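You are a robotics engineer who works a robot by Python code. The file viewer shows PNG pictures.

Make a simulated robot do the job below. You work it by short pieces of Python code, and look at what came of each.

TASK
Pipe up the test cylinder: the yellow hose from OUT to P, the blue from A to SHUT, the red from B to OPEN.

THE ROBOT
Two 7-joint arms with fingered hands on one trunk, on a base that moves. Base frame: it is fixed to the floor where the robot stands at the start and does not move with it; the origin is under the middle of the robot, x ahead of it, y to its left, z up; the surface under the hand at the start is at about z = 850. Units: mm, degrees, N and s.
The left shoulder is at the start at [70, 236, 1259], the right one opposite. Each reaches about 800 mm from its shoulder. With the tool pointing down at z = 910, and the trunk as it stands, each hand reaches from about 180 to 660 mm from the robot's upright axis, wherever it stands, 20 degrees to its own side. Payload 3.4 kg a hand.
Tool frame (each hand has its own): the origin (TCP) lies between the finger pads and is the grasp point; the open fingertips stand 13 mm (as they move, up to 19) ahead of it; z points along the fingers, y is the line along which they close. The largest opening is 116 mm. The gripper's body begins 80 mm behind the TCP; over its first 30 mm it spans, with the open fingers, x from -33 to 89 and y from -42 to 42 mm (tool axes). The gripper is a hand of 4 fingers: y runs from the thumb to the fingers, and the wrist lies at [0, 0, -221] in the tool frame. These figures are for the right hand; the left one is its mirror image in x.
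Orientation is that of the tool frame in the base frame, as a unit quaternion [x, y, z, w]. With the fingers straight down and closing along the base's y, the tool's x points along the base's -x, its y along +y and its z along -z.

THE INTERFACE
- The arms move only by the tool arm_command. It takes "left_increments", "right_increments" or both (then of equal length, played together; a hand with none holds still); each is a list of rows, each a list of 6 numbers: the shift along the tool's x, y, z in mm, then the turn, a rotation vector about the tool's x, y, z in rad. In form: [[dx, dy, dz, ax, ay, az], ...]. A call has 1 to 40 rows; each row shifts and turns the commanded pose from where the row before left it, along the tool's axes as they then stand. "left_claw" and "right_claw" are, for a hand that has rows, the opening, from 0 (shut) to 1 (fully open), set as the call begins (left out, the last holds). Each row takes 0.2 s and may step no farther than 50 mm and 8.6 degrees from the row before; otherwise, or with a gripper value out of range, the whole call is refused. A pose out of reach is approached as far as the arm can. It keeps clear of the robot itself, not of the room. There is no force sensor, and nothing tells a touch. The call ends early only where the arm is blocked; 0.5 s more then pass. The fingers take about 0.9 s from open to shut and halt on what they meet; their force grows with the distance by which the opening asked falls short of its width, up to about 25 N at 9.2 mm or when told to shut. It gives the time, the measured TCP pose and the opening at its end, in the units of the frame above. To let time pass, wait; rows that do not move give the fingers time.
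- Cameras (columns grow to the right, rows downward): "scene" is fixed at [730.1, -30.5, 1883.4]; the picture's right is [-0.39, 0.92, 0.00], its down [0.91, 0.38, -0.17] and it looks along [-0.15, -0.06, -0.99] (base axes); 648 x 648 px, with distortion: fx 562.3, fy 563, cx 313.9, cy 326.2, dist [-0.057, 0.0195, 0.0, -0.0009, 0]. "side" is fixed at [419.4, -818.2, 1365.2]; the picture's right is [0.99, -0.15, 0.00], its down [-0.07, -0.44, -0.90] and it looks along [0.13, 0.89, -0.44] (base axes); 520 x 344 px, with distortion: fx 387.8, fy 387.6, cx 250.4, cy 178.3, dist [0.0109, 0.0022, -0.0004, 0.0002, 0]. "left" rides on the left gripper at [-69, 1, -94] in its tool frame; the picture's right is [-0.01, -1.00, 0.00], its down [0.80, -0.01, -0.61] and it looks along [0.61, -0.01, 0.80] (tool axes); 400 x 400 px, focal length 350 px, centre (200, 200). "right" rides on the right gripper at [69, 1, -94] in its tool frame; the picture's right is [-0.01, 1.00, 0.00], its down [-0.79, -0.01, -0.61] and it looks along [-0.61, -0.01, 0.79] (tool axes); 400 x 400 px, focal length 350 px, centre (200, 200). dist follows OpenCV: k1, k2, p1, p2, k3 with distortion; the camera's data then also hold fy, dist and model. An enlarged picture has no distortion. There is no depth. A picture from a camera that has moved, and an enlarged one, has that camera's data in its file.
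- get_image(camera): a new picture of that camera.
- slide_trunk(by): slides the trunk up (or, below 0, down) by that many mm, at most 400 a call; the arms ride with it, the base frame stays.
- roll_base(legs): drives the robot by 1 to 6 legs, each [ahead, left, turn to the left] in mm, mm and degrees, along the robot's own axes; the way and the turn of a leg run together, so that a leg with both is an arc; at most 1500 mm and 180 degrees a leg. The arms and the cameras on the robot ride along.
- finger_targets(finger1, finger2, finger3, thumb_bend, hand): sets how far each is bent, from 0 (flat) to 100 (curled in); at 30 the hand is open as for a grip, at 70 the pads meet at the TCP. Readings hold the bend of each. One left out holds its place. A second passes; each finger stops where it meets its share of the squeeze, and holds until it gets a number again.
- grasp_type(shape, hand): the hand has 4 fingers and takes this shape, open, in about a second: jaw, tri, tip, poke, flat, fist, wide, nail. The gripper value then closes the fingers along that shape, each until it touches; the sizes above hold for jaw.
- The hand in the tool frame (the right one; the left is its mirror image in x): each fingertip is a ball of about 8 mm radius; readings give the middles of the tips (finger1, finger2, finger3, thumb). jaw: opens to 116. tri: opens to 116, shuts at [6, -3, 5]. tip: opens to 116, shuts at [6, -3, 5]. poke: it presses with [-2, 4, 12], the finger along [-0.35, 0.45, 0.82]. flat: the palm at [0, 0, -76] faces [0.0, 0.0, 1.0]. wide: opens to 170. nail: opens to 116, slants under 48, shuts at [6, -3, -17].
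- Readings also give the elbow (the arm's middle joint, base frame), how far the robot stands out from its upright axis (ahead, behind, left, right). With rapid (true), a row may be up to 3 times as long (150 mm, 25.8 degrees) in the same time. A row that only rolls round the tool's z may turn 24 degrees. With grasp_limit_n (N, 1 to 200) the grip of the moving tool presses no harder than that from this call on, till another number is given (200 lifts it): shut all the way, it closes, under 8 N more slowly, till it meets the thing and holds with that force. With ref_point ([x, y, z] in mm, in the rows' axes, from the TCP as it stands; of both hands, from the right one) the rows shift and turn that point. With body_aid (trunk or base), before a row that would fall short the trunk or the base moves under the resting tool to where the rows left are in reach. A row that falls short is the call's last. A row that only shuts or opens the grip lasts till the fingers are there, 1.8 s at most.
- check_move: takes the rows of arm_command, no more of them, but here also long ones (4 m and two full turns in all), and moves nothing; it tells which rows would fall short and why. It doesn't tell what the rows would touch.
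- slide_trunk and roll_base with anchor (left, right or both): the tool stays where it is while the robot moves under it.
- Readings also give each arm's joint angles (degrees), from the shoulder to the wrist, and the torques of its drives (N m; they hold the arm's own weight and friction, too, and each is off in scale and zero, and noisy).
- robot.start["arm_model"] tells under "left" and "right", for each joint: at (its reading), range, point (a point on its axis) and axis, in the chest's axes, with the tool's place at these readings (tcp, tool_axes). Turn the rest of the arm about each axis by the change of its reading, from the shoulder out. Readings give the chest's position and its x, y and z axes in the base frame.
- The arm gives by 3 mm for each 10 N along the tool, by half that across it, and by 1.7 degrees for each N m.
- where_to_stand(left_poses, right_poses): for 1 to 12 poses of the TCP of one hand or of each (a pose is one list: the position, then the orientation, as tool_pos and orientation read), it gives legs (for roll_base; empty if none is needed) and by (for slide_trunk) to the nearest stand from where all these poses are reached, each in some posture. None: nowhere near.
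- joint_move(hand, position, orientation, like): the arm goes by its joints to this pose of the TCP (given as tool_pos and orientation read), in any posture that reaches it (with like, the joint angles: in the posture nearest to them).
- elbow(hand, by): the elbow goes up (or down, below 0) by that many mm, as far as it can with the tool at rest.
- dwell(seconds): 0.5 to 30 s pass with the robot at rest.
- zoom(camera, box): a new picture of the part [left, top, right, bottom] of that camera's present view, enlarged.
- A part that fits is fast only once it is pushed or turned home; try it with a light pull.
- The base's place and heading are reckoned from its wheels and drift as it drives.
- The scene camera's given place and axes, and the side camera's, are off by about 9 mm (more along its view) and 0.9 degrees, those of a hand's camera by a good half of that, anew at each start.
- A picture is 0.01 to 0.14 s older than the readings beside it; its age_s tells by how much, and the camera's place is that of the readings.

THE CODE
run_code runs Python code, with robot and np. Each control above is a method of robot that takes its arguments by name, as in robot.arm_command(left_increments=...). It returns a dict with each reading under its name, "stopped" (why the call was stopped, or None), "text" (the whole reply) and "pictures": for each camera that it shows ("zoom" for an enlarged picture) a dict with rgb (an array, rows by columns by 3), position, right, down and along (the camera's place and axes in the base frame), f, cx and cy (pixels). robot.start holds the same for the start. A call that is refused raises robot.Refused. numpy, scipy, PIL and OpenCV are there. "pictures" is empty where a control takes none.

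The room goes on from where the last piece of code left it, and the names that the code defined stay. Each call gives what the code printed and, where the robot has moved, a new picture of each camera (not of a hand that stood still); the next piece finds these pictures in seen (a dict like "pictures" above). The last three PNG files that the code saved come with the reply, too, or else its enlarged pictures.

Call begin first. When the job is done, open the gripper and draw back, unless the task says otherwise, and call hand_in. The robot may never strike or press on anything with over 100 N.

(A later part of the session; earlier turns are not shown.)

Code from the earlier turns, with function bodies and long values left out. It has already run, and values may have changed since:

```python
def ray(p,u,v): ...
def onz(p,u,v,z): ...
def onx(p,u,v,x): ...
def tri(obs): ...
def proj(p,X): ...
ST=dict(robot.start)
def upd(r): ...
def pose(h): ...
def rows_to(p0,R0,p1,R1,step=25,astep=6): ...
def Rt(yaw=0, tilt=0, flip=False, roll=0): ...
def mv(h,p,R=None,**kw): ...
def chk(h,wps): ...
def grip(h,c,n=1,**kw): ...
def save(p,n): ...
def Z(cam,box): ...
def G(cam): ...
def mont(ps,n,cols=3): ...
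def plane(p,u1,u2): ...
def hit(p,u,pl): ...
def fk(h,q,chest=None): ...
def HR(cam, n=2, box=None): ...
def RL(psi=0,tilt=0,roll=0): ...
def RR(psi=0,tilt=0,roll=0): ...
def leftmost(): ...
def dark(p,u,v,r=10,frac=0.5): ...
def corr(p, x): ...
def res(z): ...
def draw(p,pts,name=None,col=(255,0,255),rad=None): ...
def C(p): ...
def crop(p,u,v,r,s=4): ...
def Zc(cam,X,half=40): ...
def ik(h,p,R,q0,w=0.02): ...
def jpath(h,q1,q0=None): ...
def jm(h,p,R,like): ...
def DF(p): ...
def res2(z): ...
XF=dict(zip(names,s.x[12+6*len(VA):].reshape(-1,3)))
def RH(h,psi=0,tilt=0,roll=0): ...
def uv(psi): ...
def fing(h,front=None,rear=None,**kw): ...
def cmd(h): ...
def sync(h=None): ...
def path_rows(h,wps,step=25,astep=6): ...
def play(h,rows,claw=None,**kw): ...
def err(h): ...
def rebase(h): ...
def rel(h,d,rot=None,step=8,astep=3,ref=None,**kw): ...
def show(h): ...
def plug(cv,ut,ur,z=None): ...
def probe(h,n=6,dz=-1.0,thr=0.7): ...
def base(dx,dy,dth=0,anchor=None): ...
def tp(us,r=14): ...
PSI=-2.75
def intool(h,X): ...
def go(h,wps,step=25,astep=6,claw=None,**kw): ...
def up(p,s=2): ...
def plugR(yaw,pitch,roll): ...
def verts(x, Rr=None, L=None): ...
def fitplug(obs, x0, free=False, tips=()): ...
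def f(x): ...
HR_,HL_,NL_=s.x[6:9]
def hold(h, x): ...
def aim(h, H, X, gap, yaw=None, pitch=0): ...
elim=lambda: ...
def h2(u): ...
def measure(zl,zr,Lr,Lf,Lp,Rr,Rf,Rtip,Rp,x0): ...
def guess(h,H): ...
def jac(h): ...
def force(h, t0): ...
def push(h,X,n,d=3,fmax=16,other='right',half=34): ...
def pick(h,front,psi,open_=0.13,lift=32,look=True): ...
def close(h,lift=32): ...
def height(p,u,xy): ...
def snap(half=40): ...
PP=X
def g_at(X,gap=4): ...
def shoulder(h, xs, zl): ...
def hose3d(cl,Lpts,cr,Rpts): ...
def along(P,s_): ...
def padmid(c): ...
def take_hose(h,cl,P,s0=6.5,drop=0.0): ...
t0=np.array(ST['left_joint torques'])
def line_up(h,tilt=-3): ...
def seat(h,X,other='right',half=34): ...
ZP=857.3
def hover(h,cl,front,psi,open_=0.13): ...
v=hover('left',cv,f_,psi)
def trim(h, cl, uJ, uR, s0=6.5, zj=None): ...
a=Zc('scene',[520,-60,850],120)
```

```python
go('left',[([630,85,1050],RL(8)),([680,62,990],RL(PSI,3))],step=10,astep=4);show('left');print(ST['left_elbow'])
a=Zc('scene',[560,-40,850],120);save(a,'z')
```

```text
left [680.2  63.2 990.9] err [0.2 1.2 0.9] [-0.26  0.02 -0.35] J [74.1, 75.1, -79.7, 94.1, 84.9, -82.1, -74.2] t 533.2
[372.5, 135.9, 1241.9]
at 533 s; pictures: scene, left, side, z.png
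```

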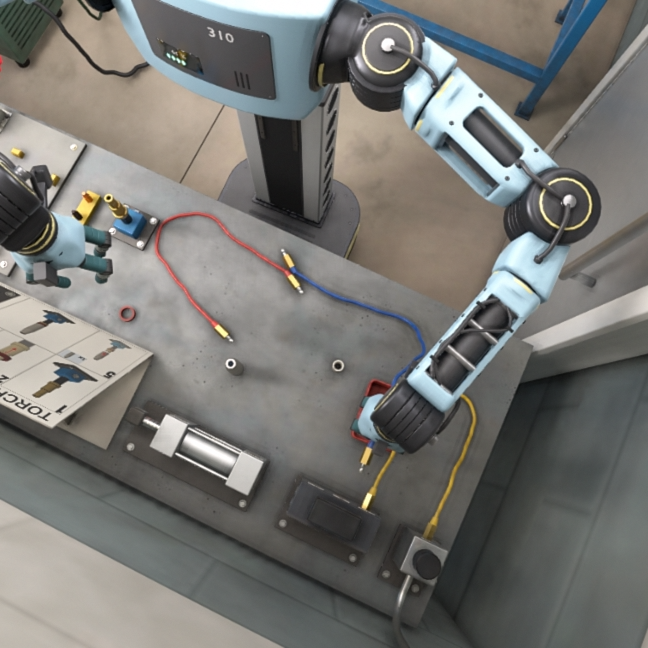

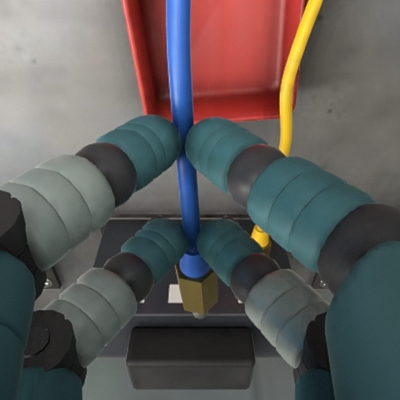

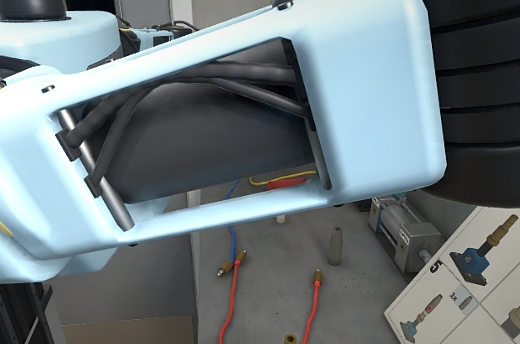

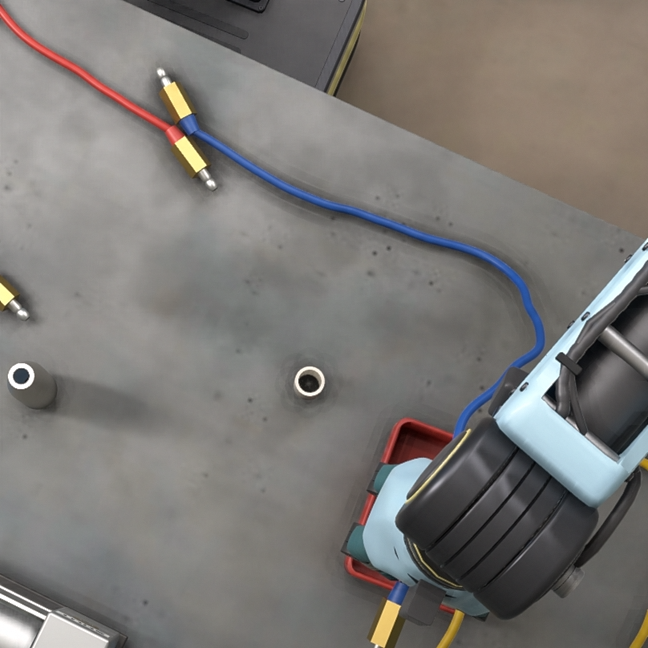

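```python
go('right',[([670,-290,1090],RR(55,20)),([700,-185,1012],RR(68,40))],claw=0.8);show('right')
PA=PP+(XF['A']-XF['P']);print(PA)
mv('left',[715,58,925],RL(PSI-3,5),step=10);show('left')
zl=Zc('left',PA-uv(PSI)*35+[0,0,10],70);zr=Zc('right',PA-uv(PSI)*33+[0,0,6],48)
mont([up(zl),up(zr)],'z')
```

```text
right [ 699.1 -185.  1010.5] err [-0.9 -0.  -1.5] [-0.1  -0.13 -0.  ] J [84.2, 7.6, -97.6, 84.0, -104.0, 41.7, 103.6] t 536.6
[810.81  54.75 904.7 ]
left [715.9  57.2 925.7] err [ 0.9 -0.8  0.7] [-0.08  0.18 -0.11] J [68.2, 66.6, -81.5, 83.1, 81.8, -72.6, -78.8] t 539.4
at 540 s; pictures: scene, right, left, side, z.png
```

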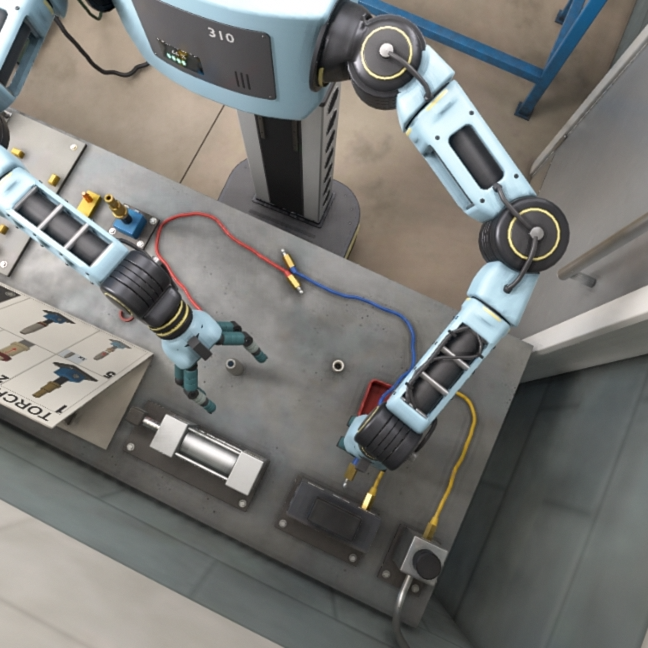

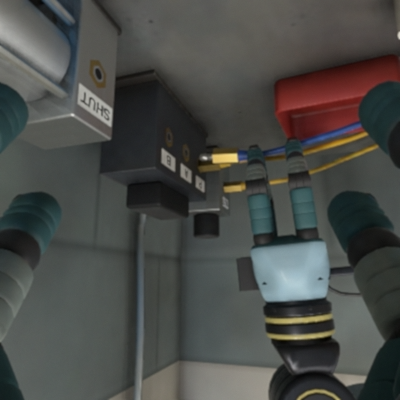

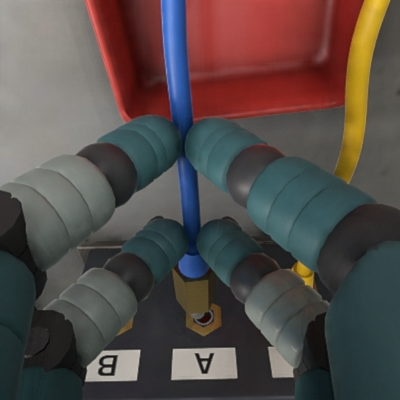

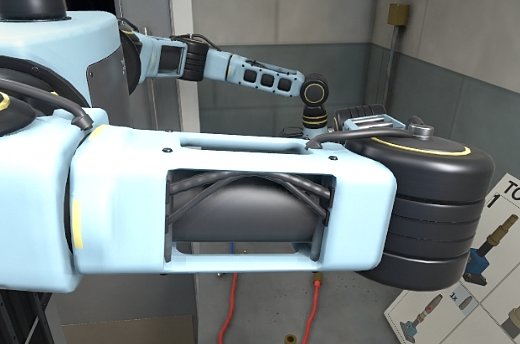

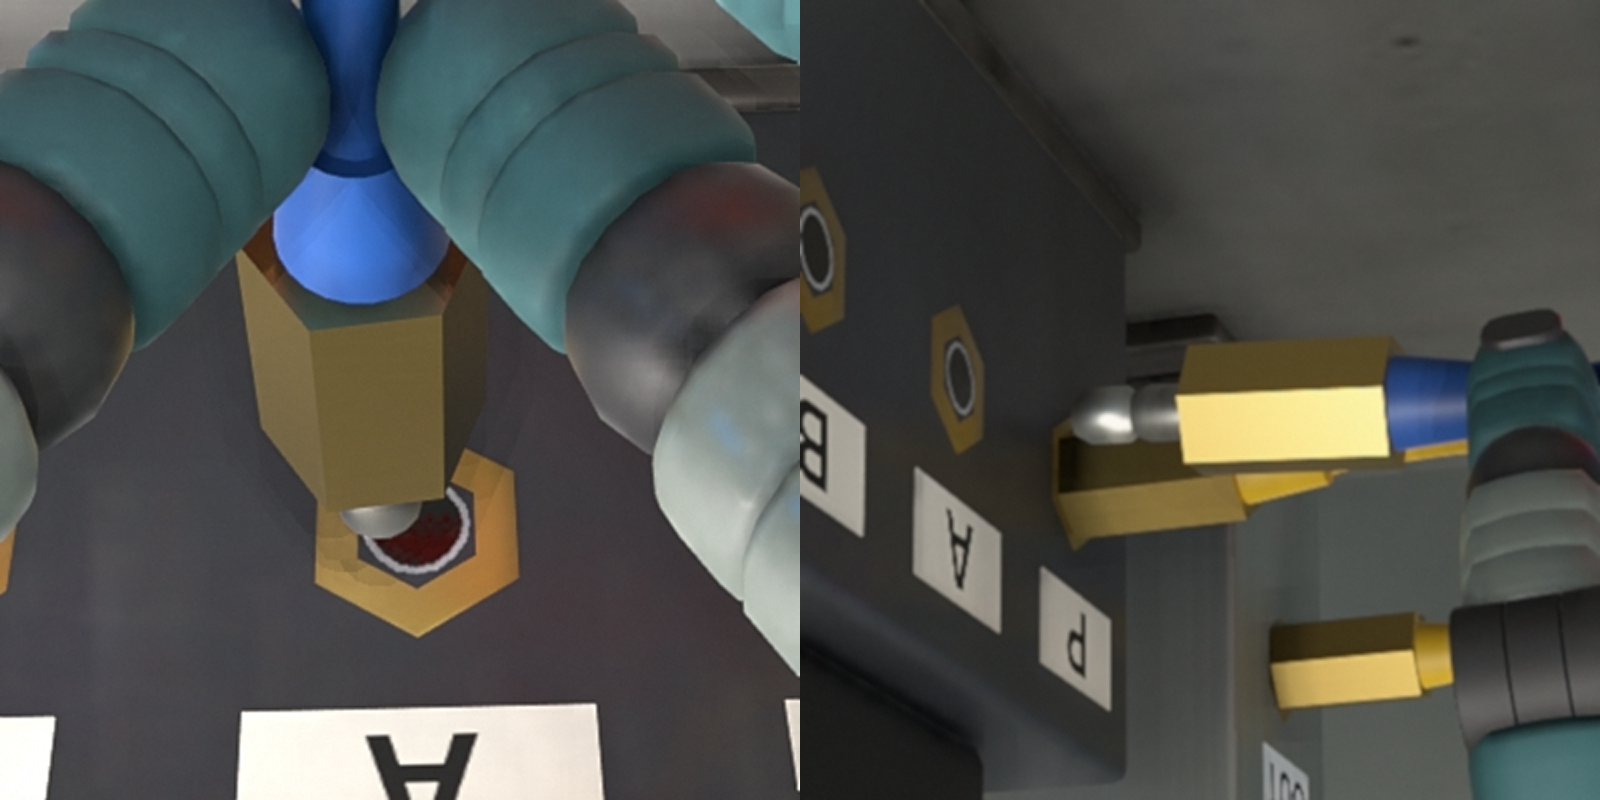

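```python
H=(np.array([66,0,15.]),np.array([1,0,0.]))
xs,X=measure(zl,zr,[(238,255),(309,330),(442,316)],[(262,425),(325,510),(444,497),(486,400)],(416,527),[(1390,338),(1384,389),(1388,455)],[(1186,346),(1177,395),(1184,463)],(1071,418),(959,379),guess('left',H))
H=hold('left',xs);print(H);PA=X
pt,Rt_=aim('left',H,PA,NL_+4,pitch=-0.5);print(pt,Rt_[:,0],Rt_[:,2],'rear pad',pt+Rt_@np.array([-19,0,15]))
go('left',[(pt-uv(PSI)*4+[0,0,1],Rt_),(pt,None)],step=5);show('left')
zl=Zc('left',PA-uv(PSI)*22+[0,0,0],55);zr=Zc('right',PA-uv(PSI)*22,36)
mont([up(zl),up(zr)],'z')
```

```text
rms 1.3 plug [780.31  53.96 913.03  -4.16  -4.33  -7.25] port [813.7   54.46 904.1 ] off [-2.21  0.96 -0.5 ]
tip - port (along, left, up) [-17.13  -2.5    7.71] face - port [-33.32  -2.1    8.93]
(array([64.1 , -2.53, 17.62]), array([ 0.99, -0.03,  0.16]))
[727.43  57.89 911.67] [ 0.99 -0.07  0.15] [ 0.15 -0.01 -0.99] rear pad [711.01  59.16 893.93]
left [729.1  57.4 912.5] err [ 1.67 -0.49  0.83] [ 0.    0.11 -0.03] J [66.4, 65.8, -81.4, 82.1, 79.9, -67.2, -77.1] t 541.3
at 542 s; pictures: scene, left, side, z.png
```

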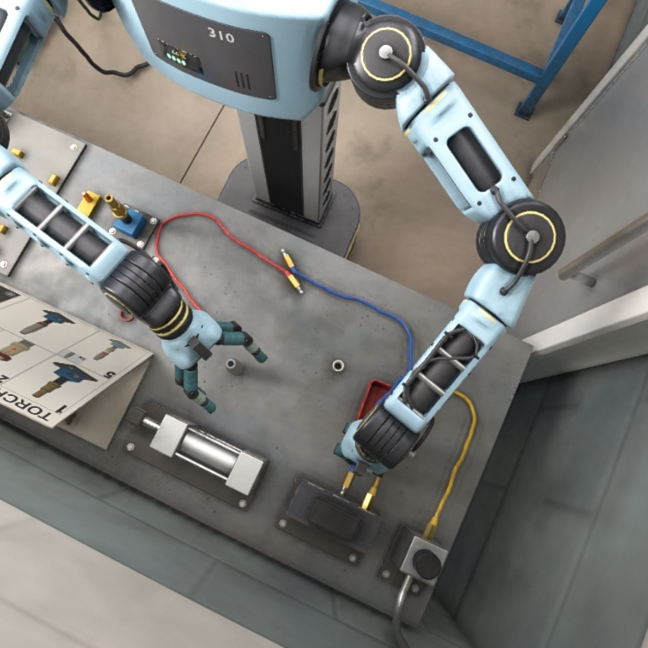

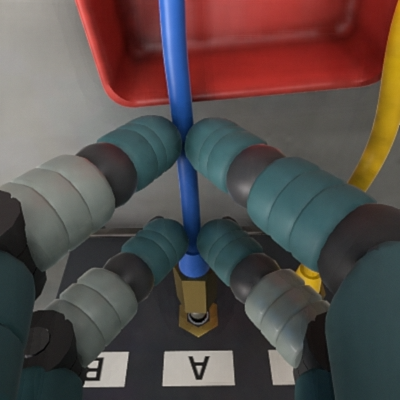

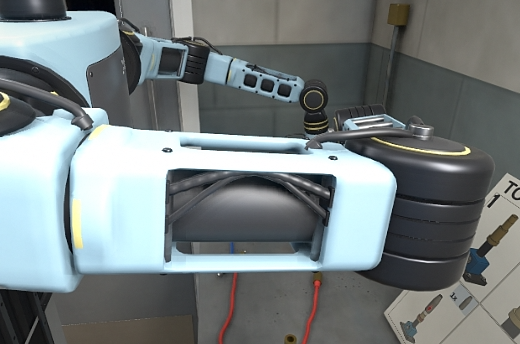

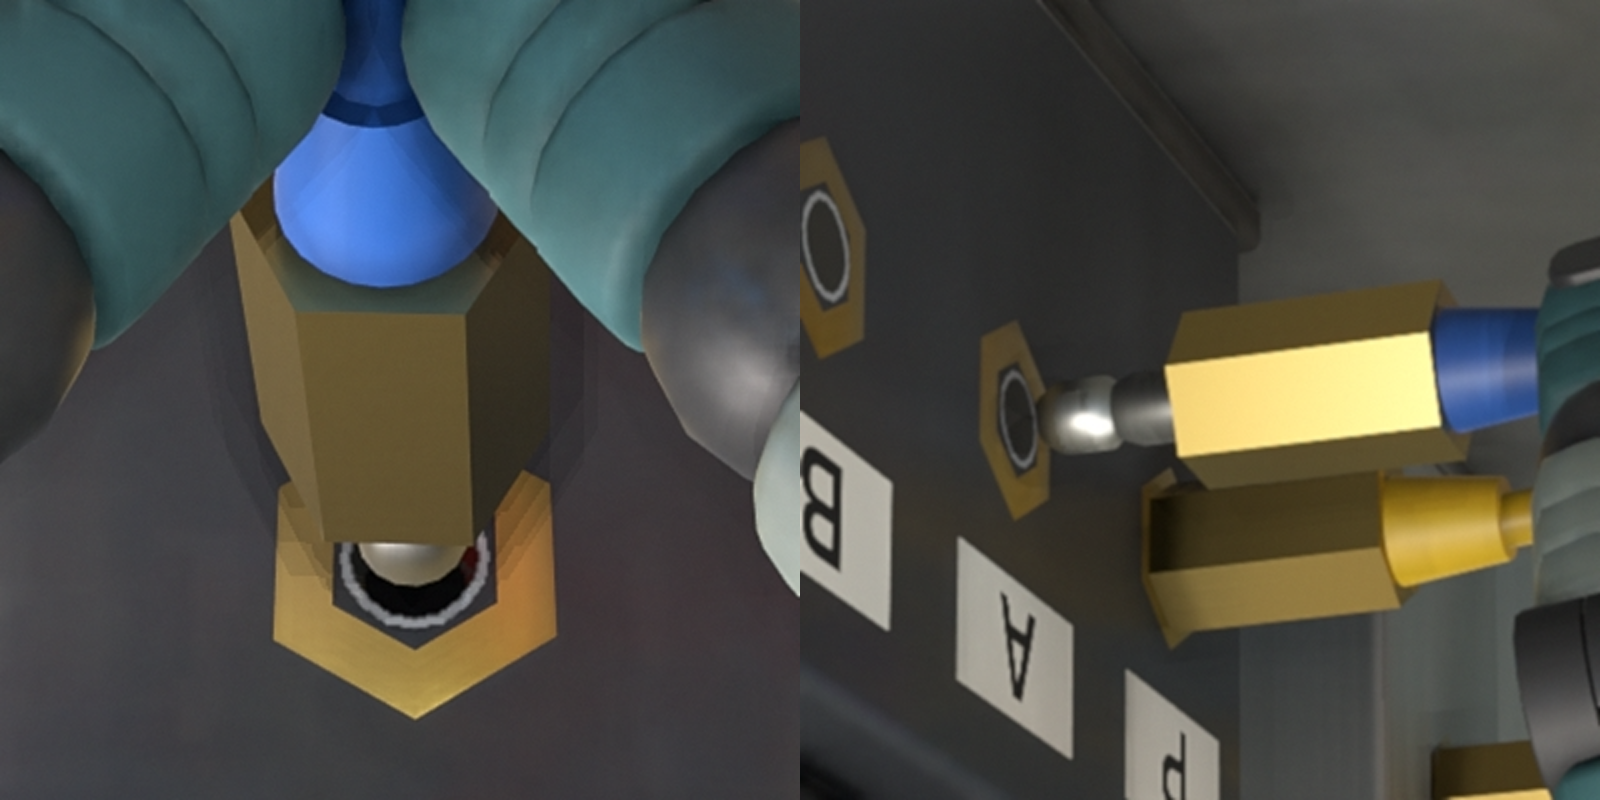

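```python
xs,X=measure(zl,zr,[(231,218),(298,311),(465,315)],[(262,420),(326,541),(473,545)],(414,561),[(1439,281),(1429,332),(1442,427)],[(1184,314),(1165,365),(1178,457)],(1042,419),(1018,419),guess('left',H))
H=hold('left',xs);PA=X
pt,Rt_=aim('left',H,PA,NL_+1,pitch=0);mv('left',pt,Rt_,step=3)
def home(h,X,other='right',half=36,fmax=21,n=16):
    ims=[];ims2=[];Fp=0;log=[]
    for i in range(n):
        d=3 if Fp<8 else 2
        rel(h,uv(PSI)*d);F=force(h,t0);log.append(np.round(F,1).tolist())
        ims.append(Zc(other,X-uv(PSI)*22,half))
        if F[0]>fmax or abs(F[1])>5 or abs(F[2])>5:break
        if Fp>9 and F[0]<Fp+0.3: print('click?');break
        Fp=F[0]
    print(log);k=[0,len(ims)//2,-2,-1] if len(ims)>3 else range(len(ims))
    mont([ims[j] for j in k]+[Zc(h,X-uv(PSI)*25,60)],'z',5)
t0=np.array(ST['left_joint torques'])
home('left',PA)
```

```text
rms 2.21 plug [797.24  55.3  903.12  -2.18  -0.56   0.72] port [816.25  54.79 902.81] off [-4.23  2.38 -0.05]
tip - port (along, left, up) [-2.77 -0.24  0.15] face - port [-19.01  -0.4    0.31]
click?
[[0.3, 0.0, -0.2], [1.7, -0.2, -0.4], [4.4, -0.3, -0.2], [4.2, 0.1, 0.0], [6.0, -0.6, 1.1], [11.8, -0.8, 0.5], [13.8, -0.7, 1.1], [16.0, -0.7, 0.3], [15.2, -0.2, 0.2]]
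at 549 s; pictures: scene, left, side, z.png
```

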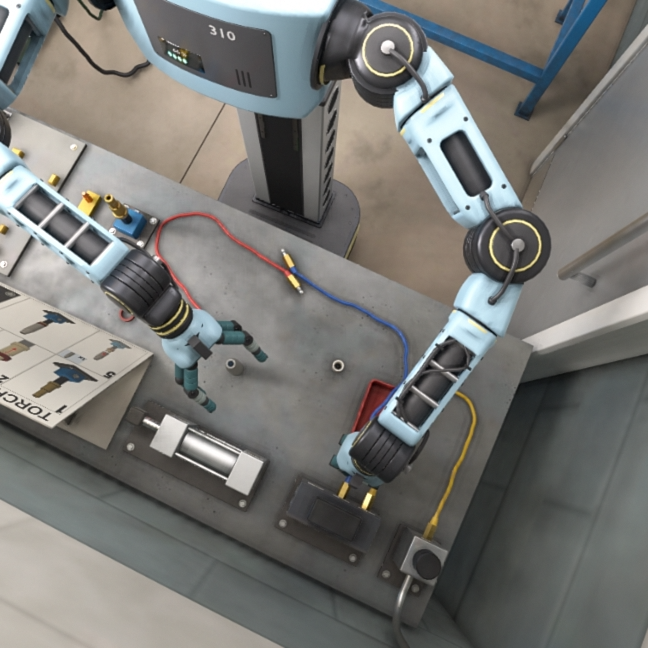

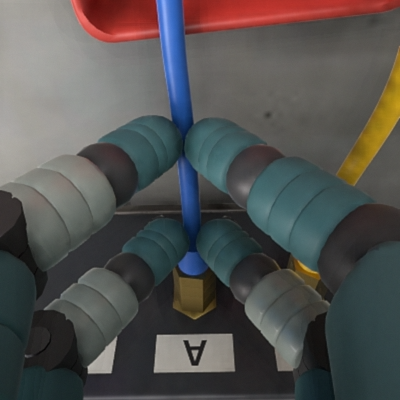

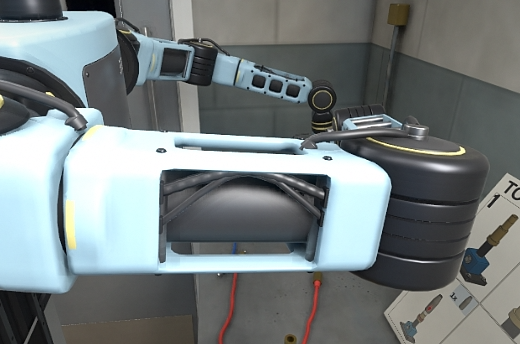

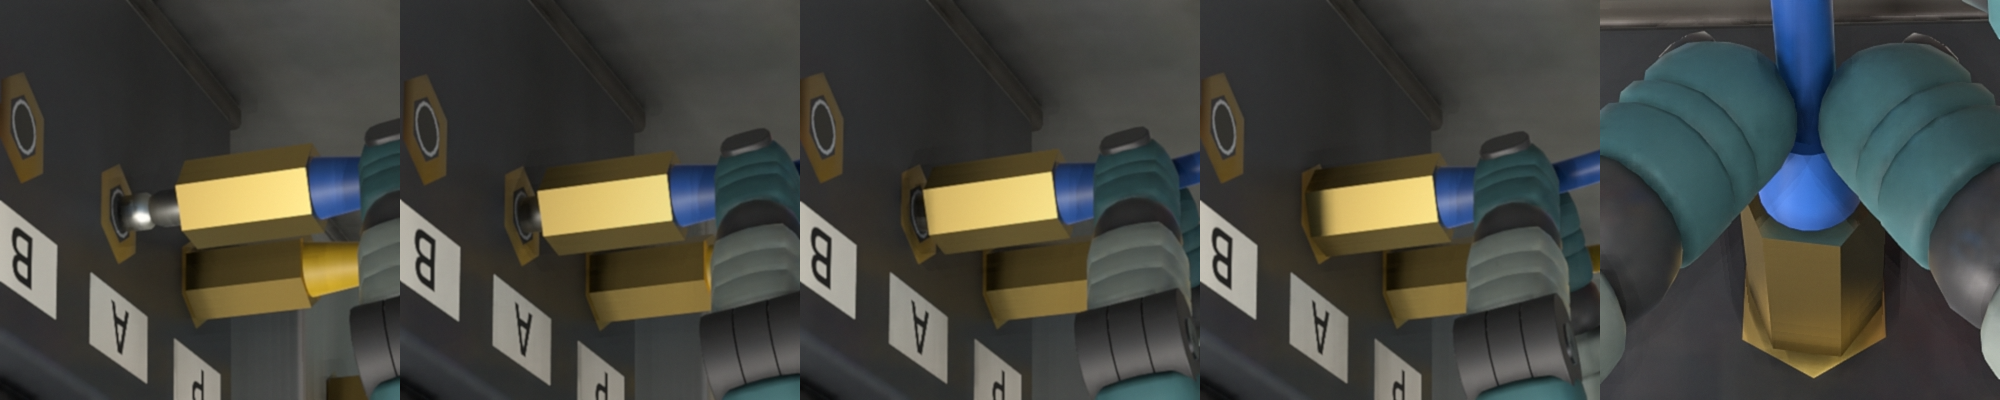

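```python
rel('left',uv(PSI)*1.0);print(force('left',t0))
seat('left',PA,half=36)
a=Zc('scene',[480,-170,850],60);save(a,'z2')
```

```text
[15.76  0.17  0.71]
pull [-5.43 -0.13 -0.53]
rest [-2.27 -0.3   0.17]
at 558 s; pictures: scene, left, side, z.png, z2.png
```

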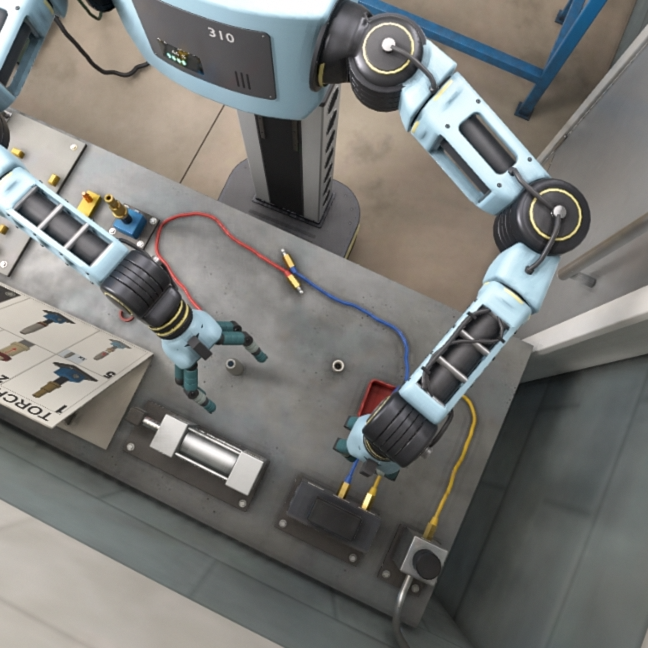

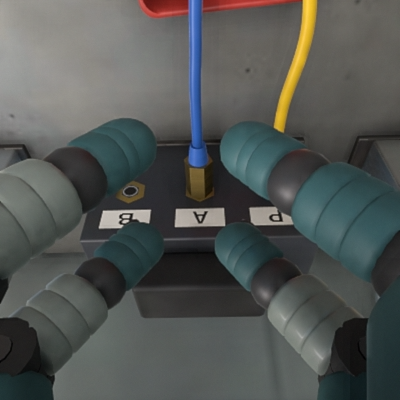

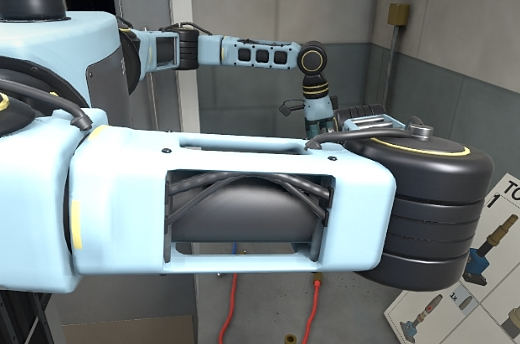

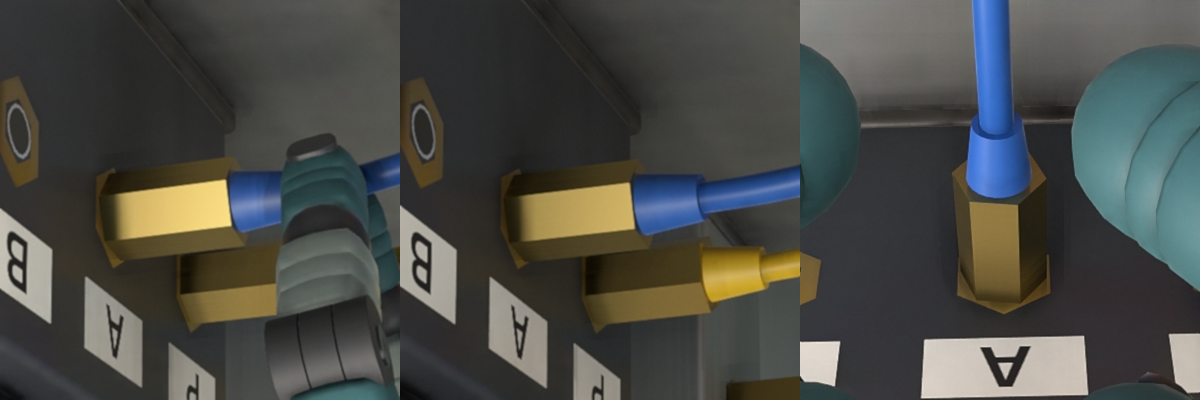

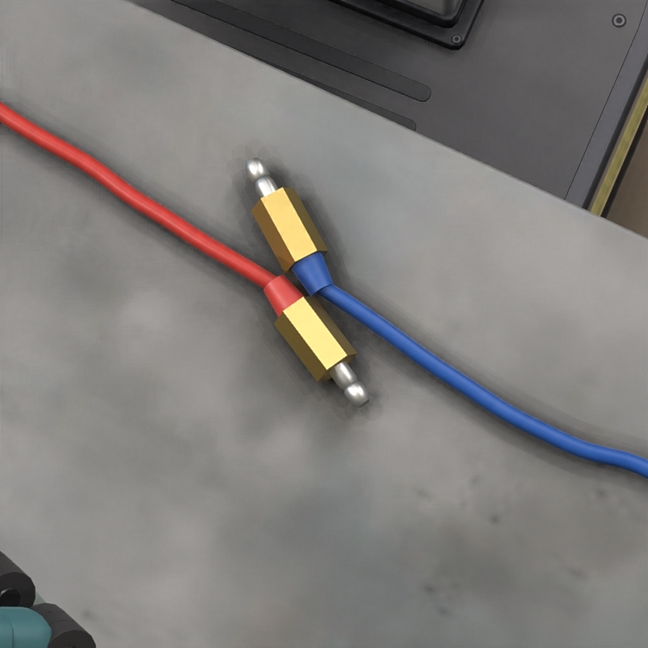

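```python
go('right',[([670,-280,1090],RR(60,20)),([650,-400,1130],RR(40,0))],claw=0.3)
print([onz(a,*u,854) for u in [(323,288),(400,340),(480,397),(560,440)]])
go('left',[([640,20,1040],RL(-40)),([540,-50,1000],RL(-85)),([490,-85,930],RL(-100))],claw=0.3);show('left');print(ST['left_elbow'])
v=HR('left',2);save(v,'z')
```

```text
[array([ 468.87, -174.96,  854.  ]), array([ 475.78, -142.74,  854.  ]), array([ 483.9 , -109.06,  854.  ]), array([487.34, -77.46, 854.  ])]
left [490.6 -84.4 930.5] err [0.6 0.6 0.5] [-0.15  0.18 -0.14] J [59.6, 86.8, -87.0, 141.9, 66.9, -74.7, -131.9] t 570.2
[312.2, 149.1, 1244.7]
at 570 s; pictures: scene, right, left, side, z.png
```

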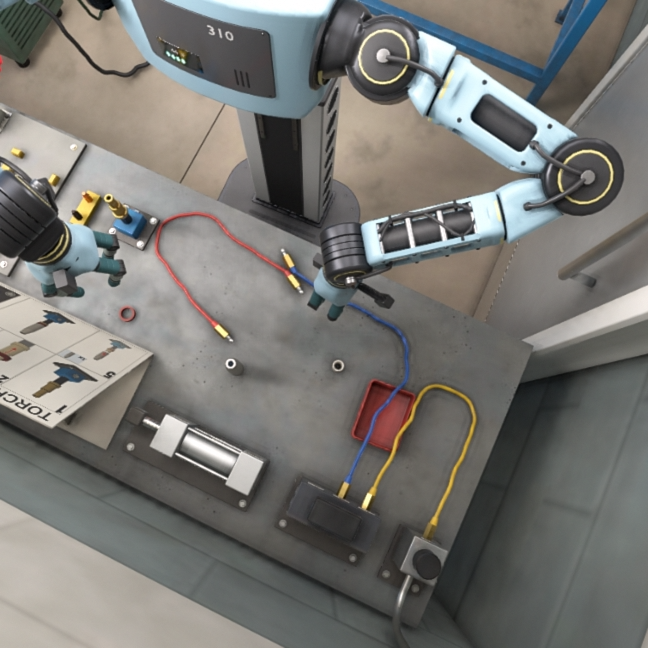

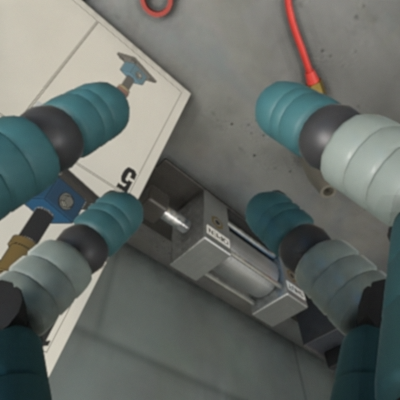

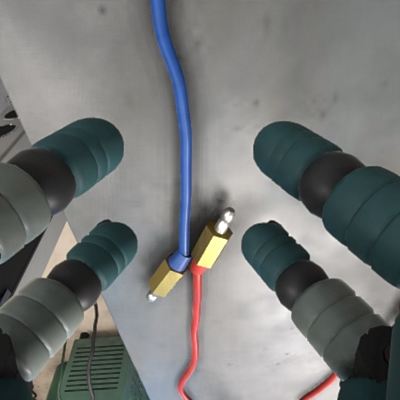

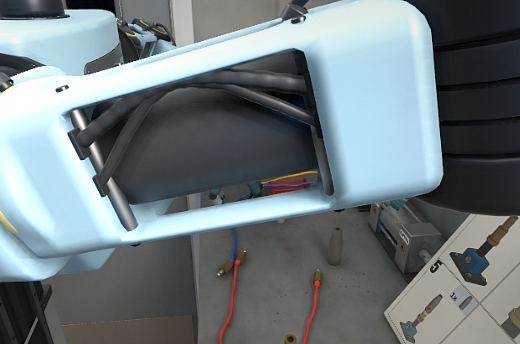

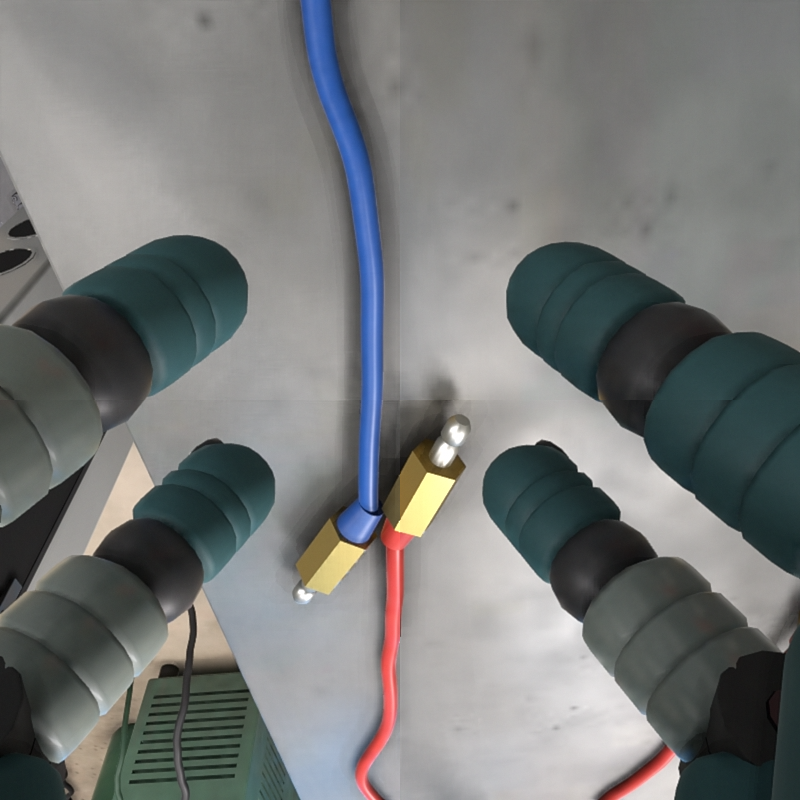

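```python
cv=C(v);hp=np.array([onz(cv,*u,z_) for u,z_ in [((368,512),857),((371,420),855),((372,320),853.5),((366,230),853),((356,160),853),((335,100),853)]]);print(hp)
f_=along(hp,53);r_=along(hp,91);d=f_-r_;psi=np.degrees(np.arctan2(d[1],d[0]));print(psi)
v=hover('left',cv,f_,psi)
rel('left',[0,0,-2])
probe('left',8)
v0=HR('left',1,(100,110,300,310))
r=grip('left',0,1,grasp_limit_n=6);print(r['left_fingertips'])
rel('left',[0,0,3],step=1.5);print(ST['left_fingertips'])
rel('left',[4,0,25],step=8);print(ST['left_fingertips'])
v1=HR('left',1);mont([v0,v1],'z')
```

```text
[[ 468.13 -180.95  857.  ]
 [ 475.87 -145.71  855.  ]
 [ 482.27 -113.87  853.5 ]
 [ 485.53  -89.36  853.  ]
 [ 486.57  -72.57  853.  ]
 [ 484.77  -59.31  853.  ]]
-99.13008300671319
off [ 0.89 -0.09  2.06]
left [ 481.6 -109.1  868.9] err [0.28 1.24 0.93] [-0.09 -0.07 -0.53] J [57.0, 76.9, -97.4, 136.5, 54.3, -69.6, -122.8] t 574.9
865.0 [ 481.5 -107.9  865.3] [0.18 2.44 0.33] 5.04
864.0 [ 481.6 -109.1  864.3] [0.28 1.24 0.33] 4.93
863.0 [ 480.8 -108.   864.6] [-0.52  2.34  1.63] 4.3
862.0 [ 480.6 -108.   864.5] [-0.72  2.34  2.53] 4.4
861.0 [ 480.6 -108.1  864.4] [-0.72  2.24  3.43] 3.43
[[-19.5, 9.4, 4.9], [18.9, 10.0, 5.2], [19.3, -9.0, 4.9], [-18.9, -8.2, 4.3]]
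[[-18.8, 10.1, 5.7], [19.2, 8.7, 6.5], [19.9, -7.7, 5.4], [-18.8, -7.2, 5.6]]
[[-18.8, 10.1, 5.7], [19.2, 8.7, 6.5], [19.9, -7.7, 5.4], [-19.3, -5.9, 5.9]]
at 581 s; pictures: scene, left, side, z.png
```

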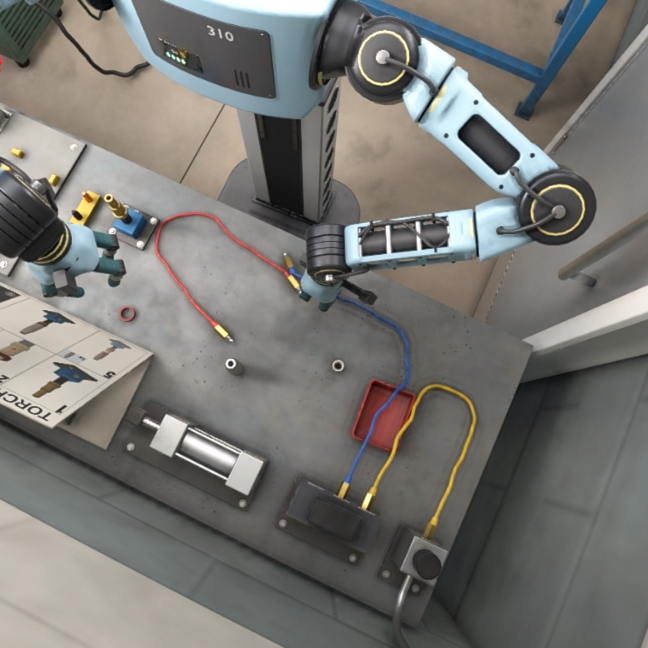

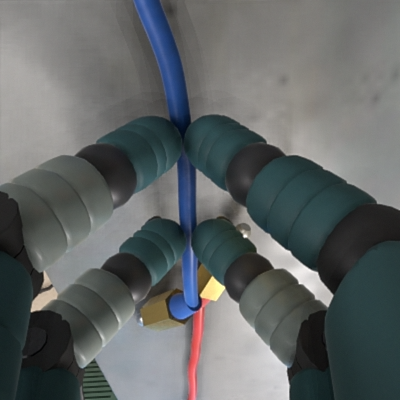

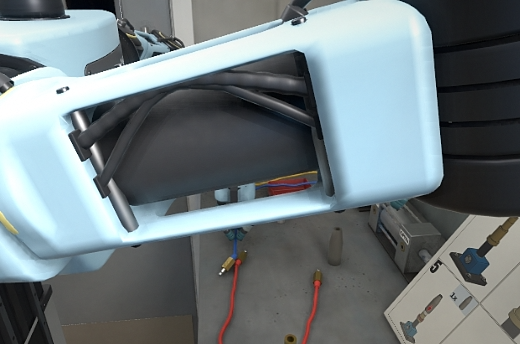

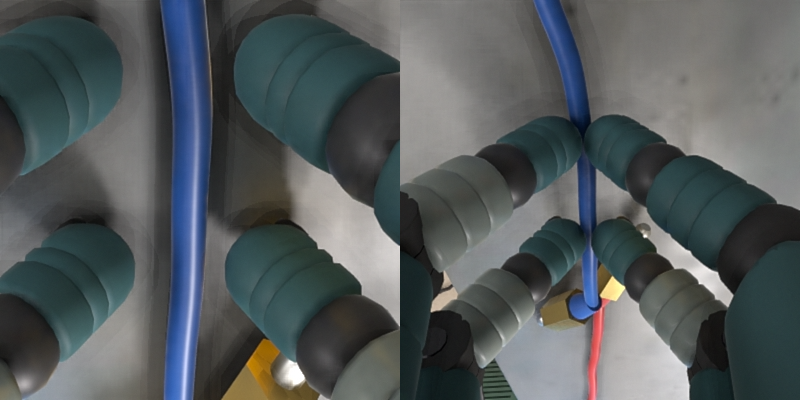

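```python
grip('left',0,1,grasp_limit_n=14)
go('left',[([495,-105,920],None),([520,-100,965],RL(-90)),([545,-105,965],RL(-65))],step=8,astep=4);show('left')
g1=G('left')
mv('left',[535,-112,915],RL(-62),step=6)
mv('left',[521,-87,868],RL(-62),step=5)
rel('left',-uv(-62)*10,step=4);show('left');print(ST['left_elbow'])
g2=G('left')
grip('left',0.2,2,grasp_limit_n=200)
rel('left',[0,0,26],step=8)
rel('left',uv(-62)*65,step=12)
v=HR('left',2);mont([v,g1,g2],'z')
```

```text
left [ 544.5 -102.6  964. ] err [-0.5  2.4 -1. ] [-0.25  0.03 -0.35] J [66.9, 76.9, -82.7, 134.0, 75.7, -82.4, -97.6] t 588.1
left [517.2 -75.9 868. ] err [ 0.89  2.27 -0.  ] [-0.45  0.14 -0.36] J [60.8, 79.3, -96.2, 129.9, 62.1, -67.4, -95.8] t 596.3
[342.5, 139.2, 1214.7]
at 601 s; pictures: scene, left, side
```

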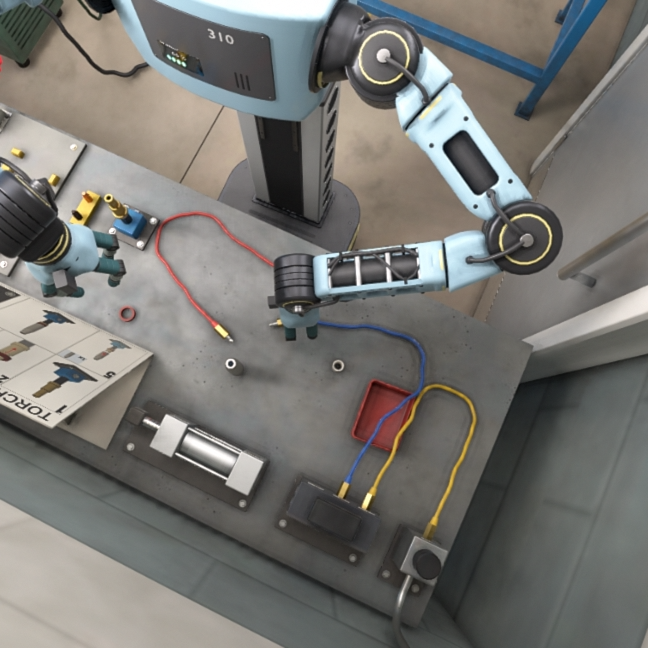

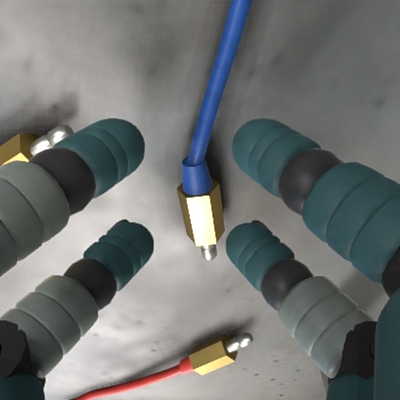

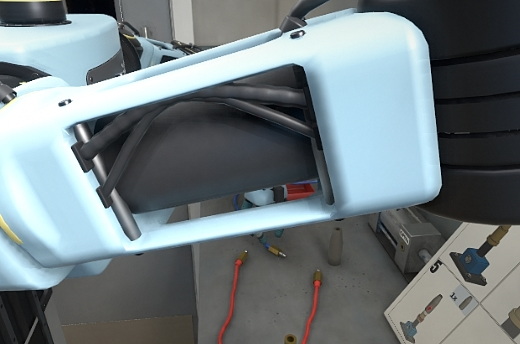

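```python
cv=C(v);tip,psp=plug(cv,(419,523),(386,328));J=onz(cv,386,328,ZP)
hp=np.array([J]+[onz(cv,*u,z_) for u,z_ in [((410,250),856),((444,140),855)]]);print(hp)
r_=along(hp,13.5);hx=J+uv(psp)*24;d=hx-r_;psi=np.degrees(np.arctan2(d[1],d[0]));print(psi)
v=hover('left',cv,r_+uv(psi)*38,psi,open_=0.22)
v=C(HR('left',2,(80,100,300,320)));save(v,'z')
```

```text
tip [ 581.14 -182.6   857.3 ] len 55.2 psi -54.3
[[ 548.89 -137.79  857.3 ]
 [ 545.48 -121.97  856.  ]
 [ 541.25 -102.64  855.  ]]
-62.68446741323222
off [-1.34  2.51 -0.5 ]
left [ 555.9 -141.9  868.5] err [-0.22  2.12 -0.75] [-0.16 -0.04 -0.25] J [61.4, 63.0, -92.9, 123.5, 62.6, -73.9, -88.1] t 603.7
at 604 s; pictures: scene, left, side, z.png
```

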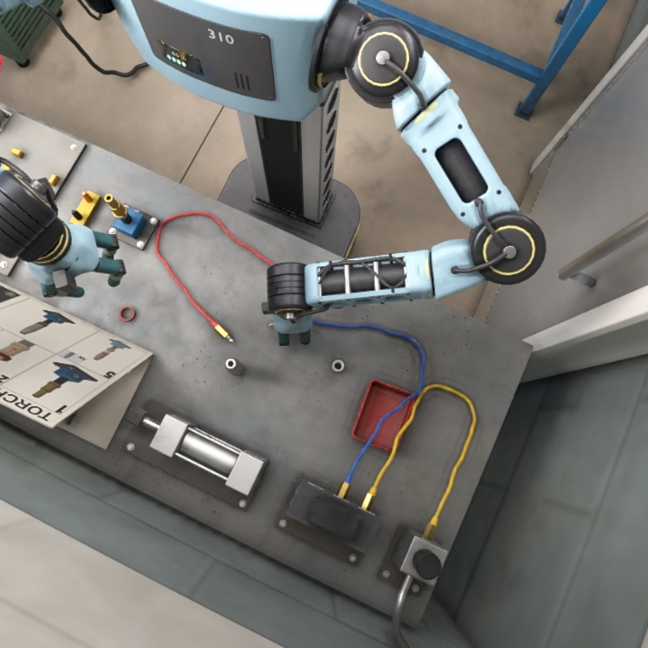

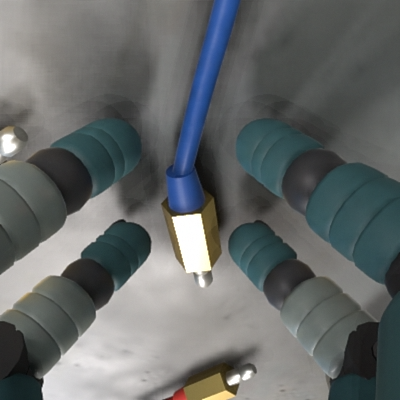

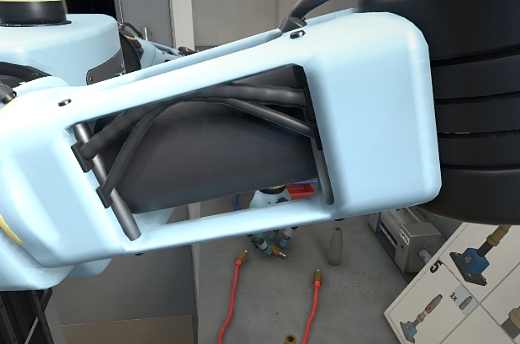

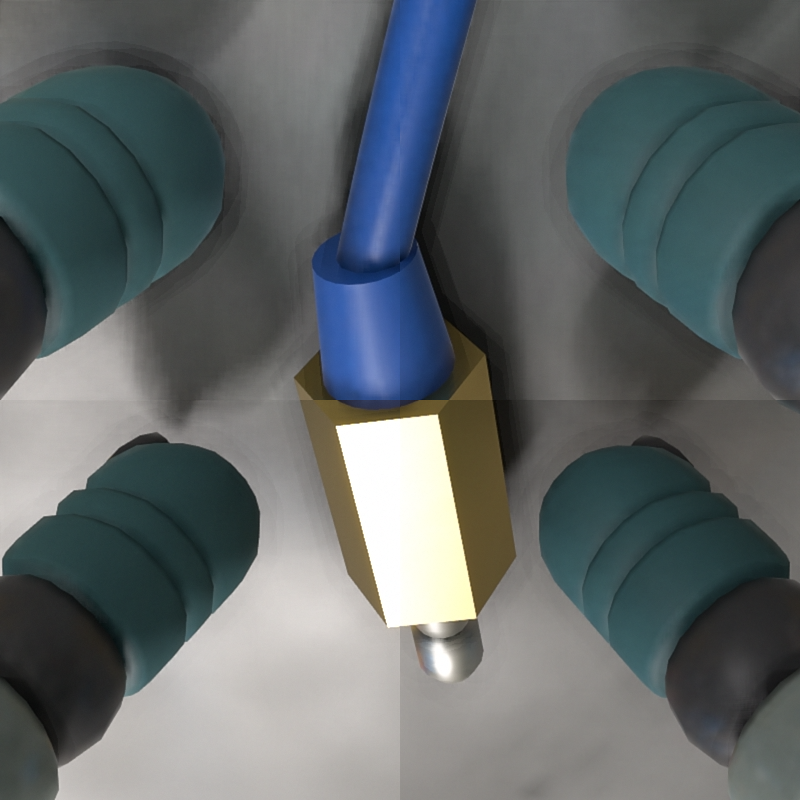

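```python
def soft_catch(h):
    rel(h,[0,0,-2]);probe(h,8)
    r=grip(h,0,1,grasp_limit_n=6);print(r[h+'_fingertips'])
    z0=cmd(h)[0][2];zc=pose(h)[0][2];up_=max(2.0,min(4.5,zc-z0+1.0));print('lift',up_)
    rel(h,[0,0,up_],step=1.5);print(ST[h+'_fingertips'],err(h)[0])
    fing(h,front=60)
    pc,Rc=cmd(h);fp=pc+Rc@np.array([19,0,5]);lat=np.cross([0,0,1],Rc[:,0])
    rel(h,[0,0,0.7],rot=lat*21,ref=fp,astep=3);show(h);print(ST[h+'_fingertips'])
    v=C(HR(h,2,(100,130,280,310)));save(v,'z');return v,lat
pc,Rc=cmd('left');rel('left',-Rc[:,0]*1.5-Rc[:,1]*1.3)
v,lat=soft_catch('left')
```

```text
866.2 [ 556.4 -139.3  864.9] [-0.19  2.79 -1.35] 7.62
865.2 [ 556.3 -139.2  864.8] [-0.29  2.89 -0.45] 7.45
864.2 [ 556.3 -141.   863.2] [-0.29  1.09 -1.05] 7.34
863.2 [ 556.2 -140.8  863.1] [-0.39  1.29 -0.15] 7.65
862.2 [ 556.  -140.6  863.4] [-0.59  1.49  1.15] 7.09
861.2 [ 556.4 -141.4  863.2] [-0.19  0.69  1.95] 5.32
[[-19.1, 13.7, 3.9], [19.1, 16.3, 4.7], [19.8, -15.2, 4.5], [-18.9, -12.2, 3.5]]
lift 3.052140147144428
[[-19.4, 11.9, 5.4], [18.8, 14.1, 4.0], [19.0, -13.9, 3.9], [-19.5, -8.3, 6.2]] [0.61 1.19 0.4 ]
tips [[-19.5, 12.5, 4.8], [19.1, 17.3, 2.8], [19.1, -17.3, 3.3], [-18.5, -8.0, 4.7]] [67.0, 64.0, 64.0, 70.0]
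left [ 557.2 -143.8  870.9] err [-0.79  1.01 -0.58] [-0.19 -0.08 -0.2 ] J [64.7, 44.9, -95.7, 110.6, 66.5, -95.7, -83.0] t 613.5
[[-19.5, 12.5, 4.8], [18.8, 21.8, 4.2], [18.7, -22.2, 5.5], [-19.2, -8.4, 6.5]]
at 614 s; pictures: scene, left, side, z.png
```

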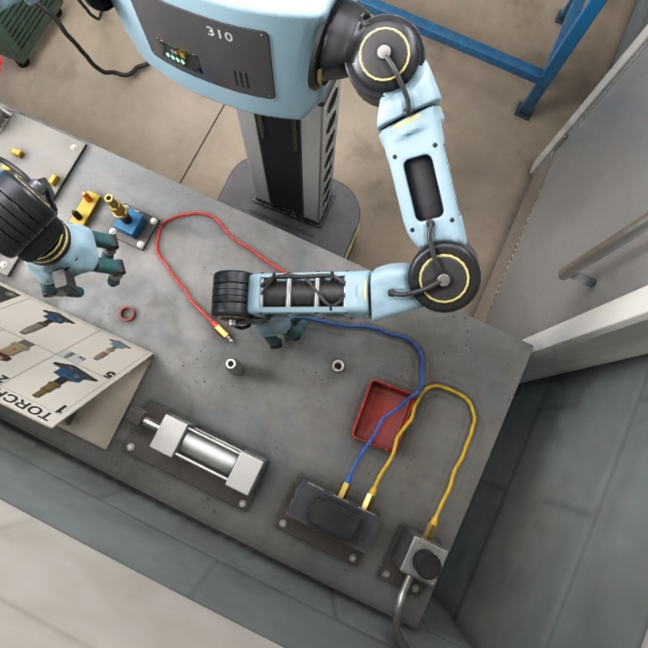

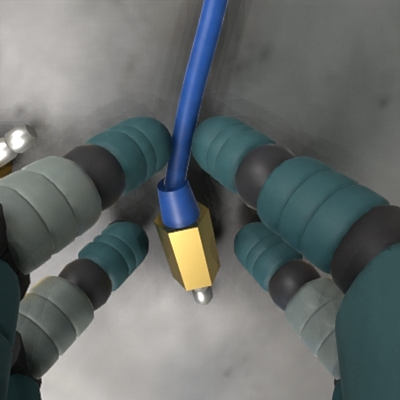

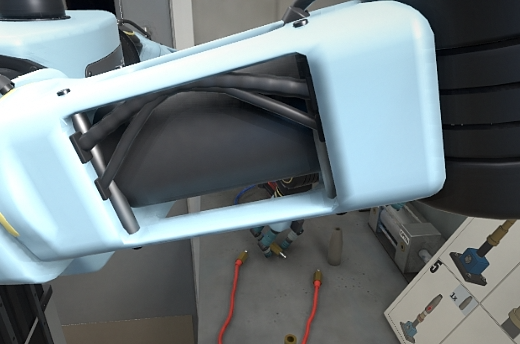

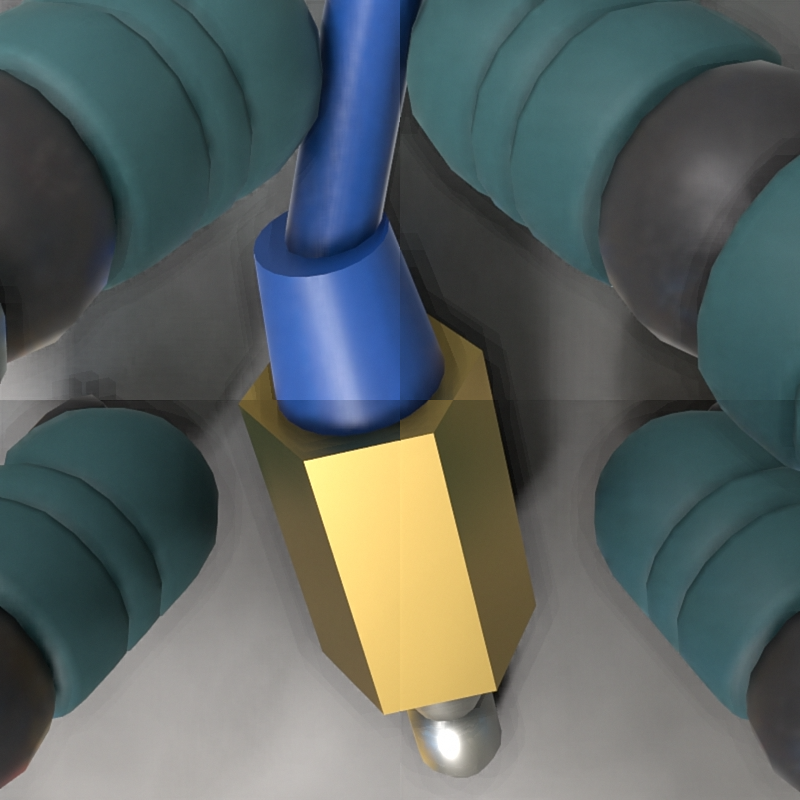

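```python
def inhand(h,v,Lr,Lf,x0=None):
    p,R=pose(h);ps=np.degrees(np.arctan2(R[1,0],R[0,0]));tl=np.degrees(np.arcsin(R[2,0]))
    if x0 is None:x0=list(p+R@np.array([32,0,6]))+[ps,tl,0]
    x=fitplug([(v,'r',u) for u in Lr]+[(v,'f',u) for u in Lf],x0)
    f_=R.T@(x[:3]-padmid(v));a_=R.T@plugR(*x[3:6])[:,0];print('face from pads',f_,'axis',a_,'axis at pads (y, z down)',(f_-a_*f_[0]/a_[0])[1:]);return x
x=inhand('left',v,[(241,403),(304,461),(433,434),(483,349)],[(326,656),(385,714),(496,691),(535,604)])
```

```text
rms px 1.47 [ 570.58 -167.35  856.96  -51.38  -19.34   -2.65]
face from pads [11.17 -2.32 -1.16] axis [ 0.98 -0.19 -0.02] axis at pads (y, z down) [-0.17 -0.94]
at 614 s; pictures: none, as the robot has not moved
```

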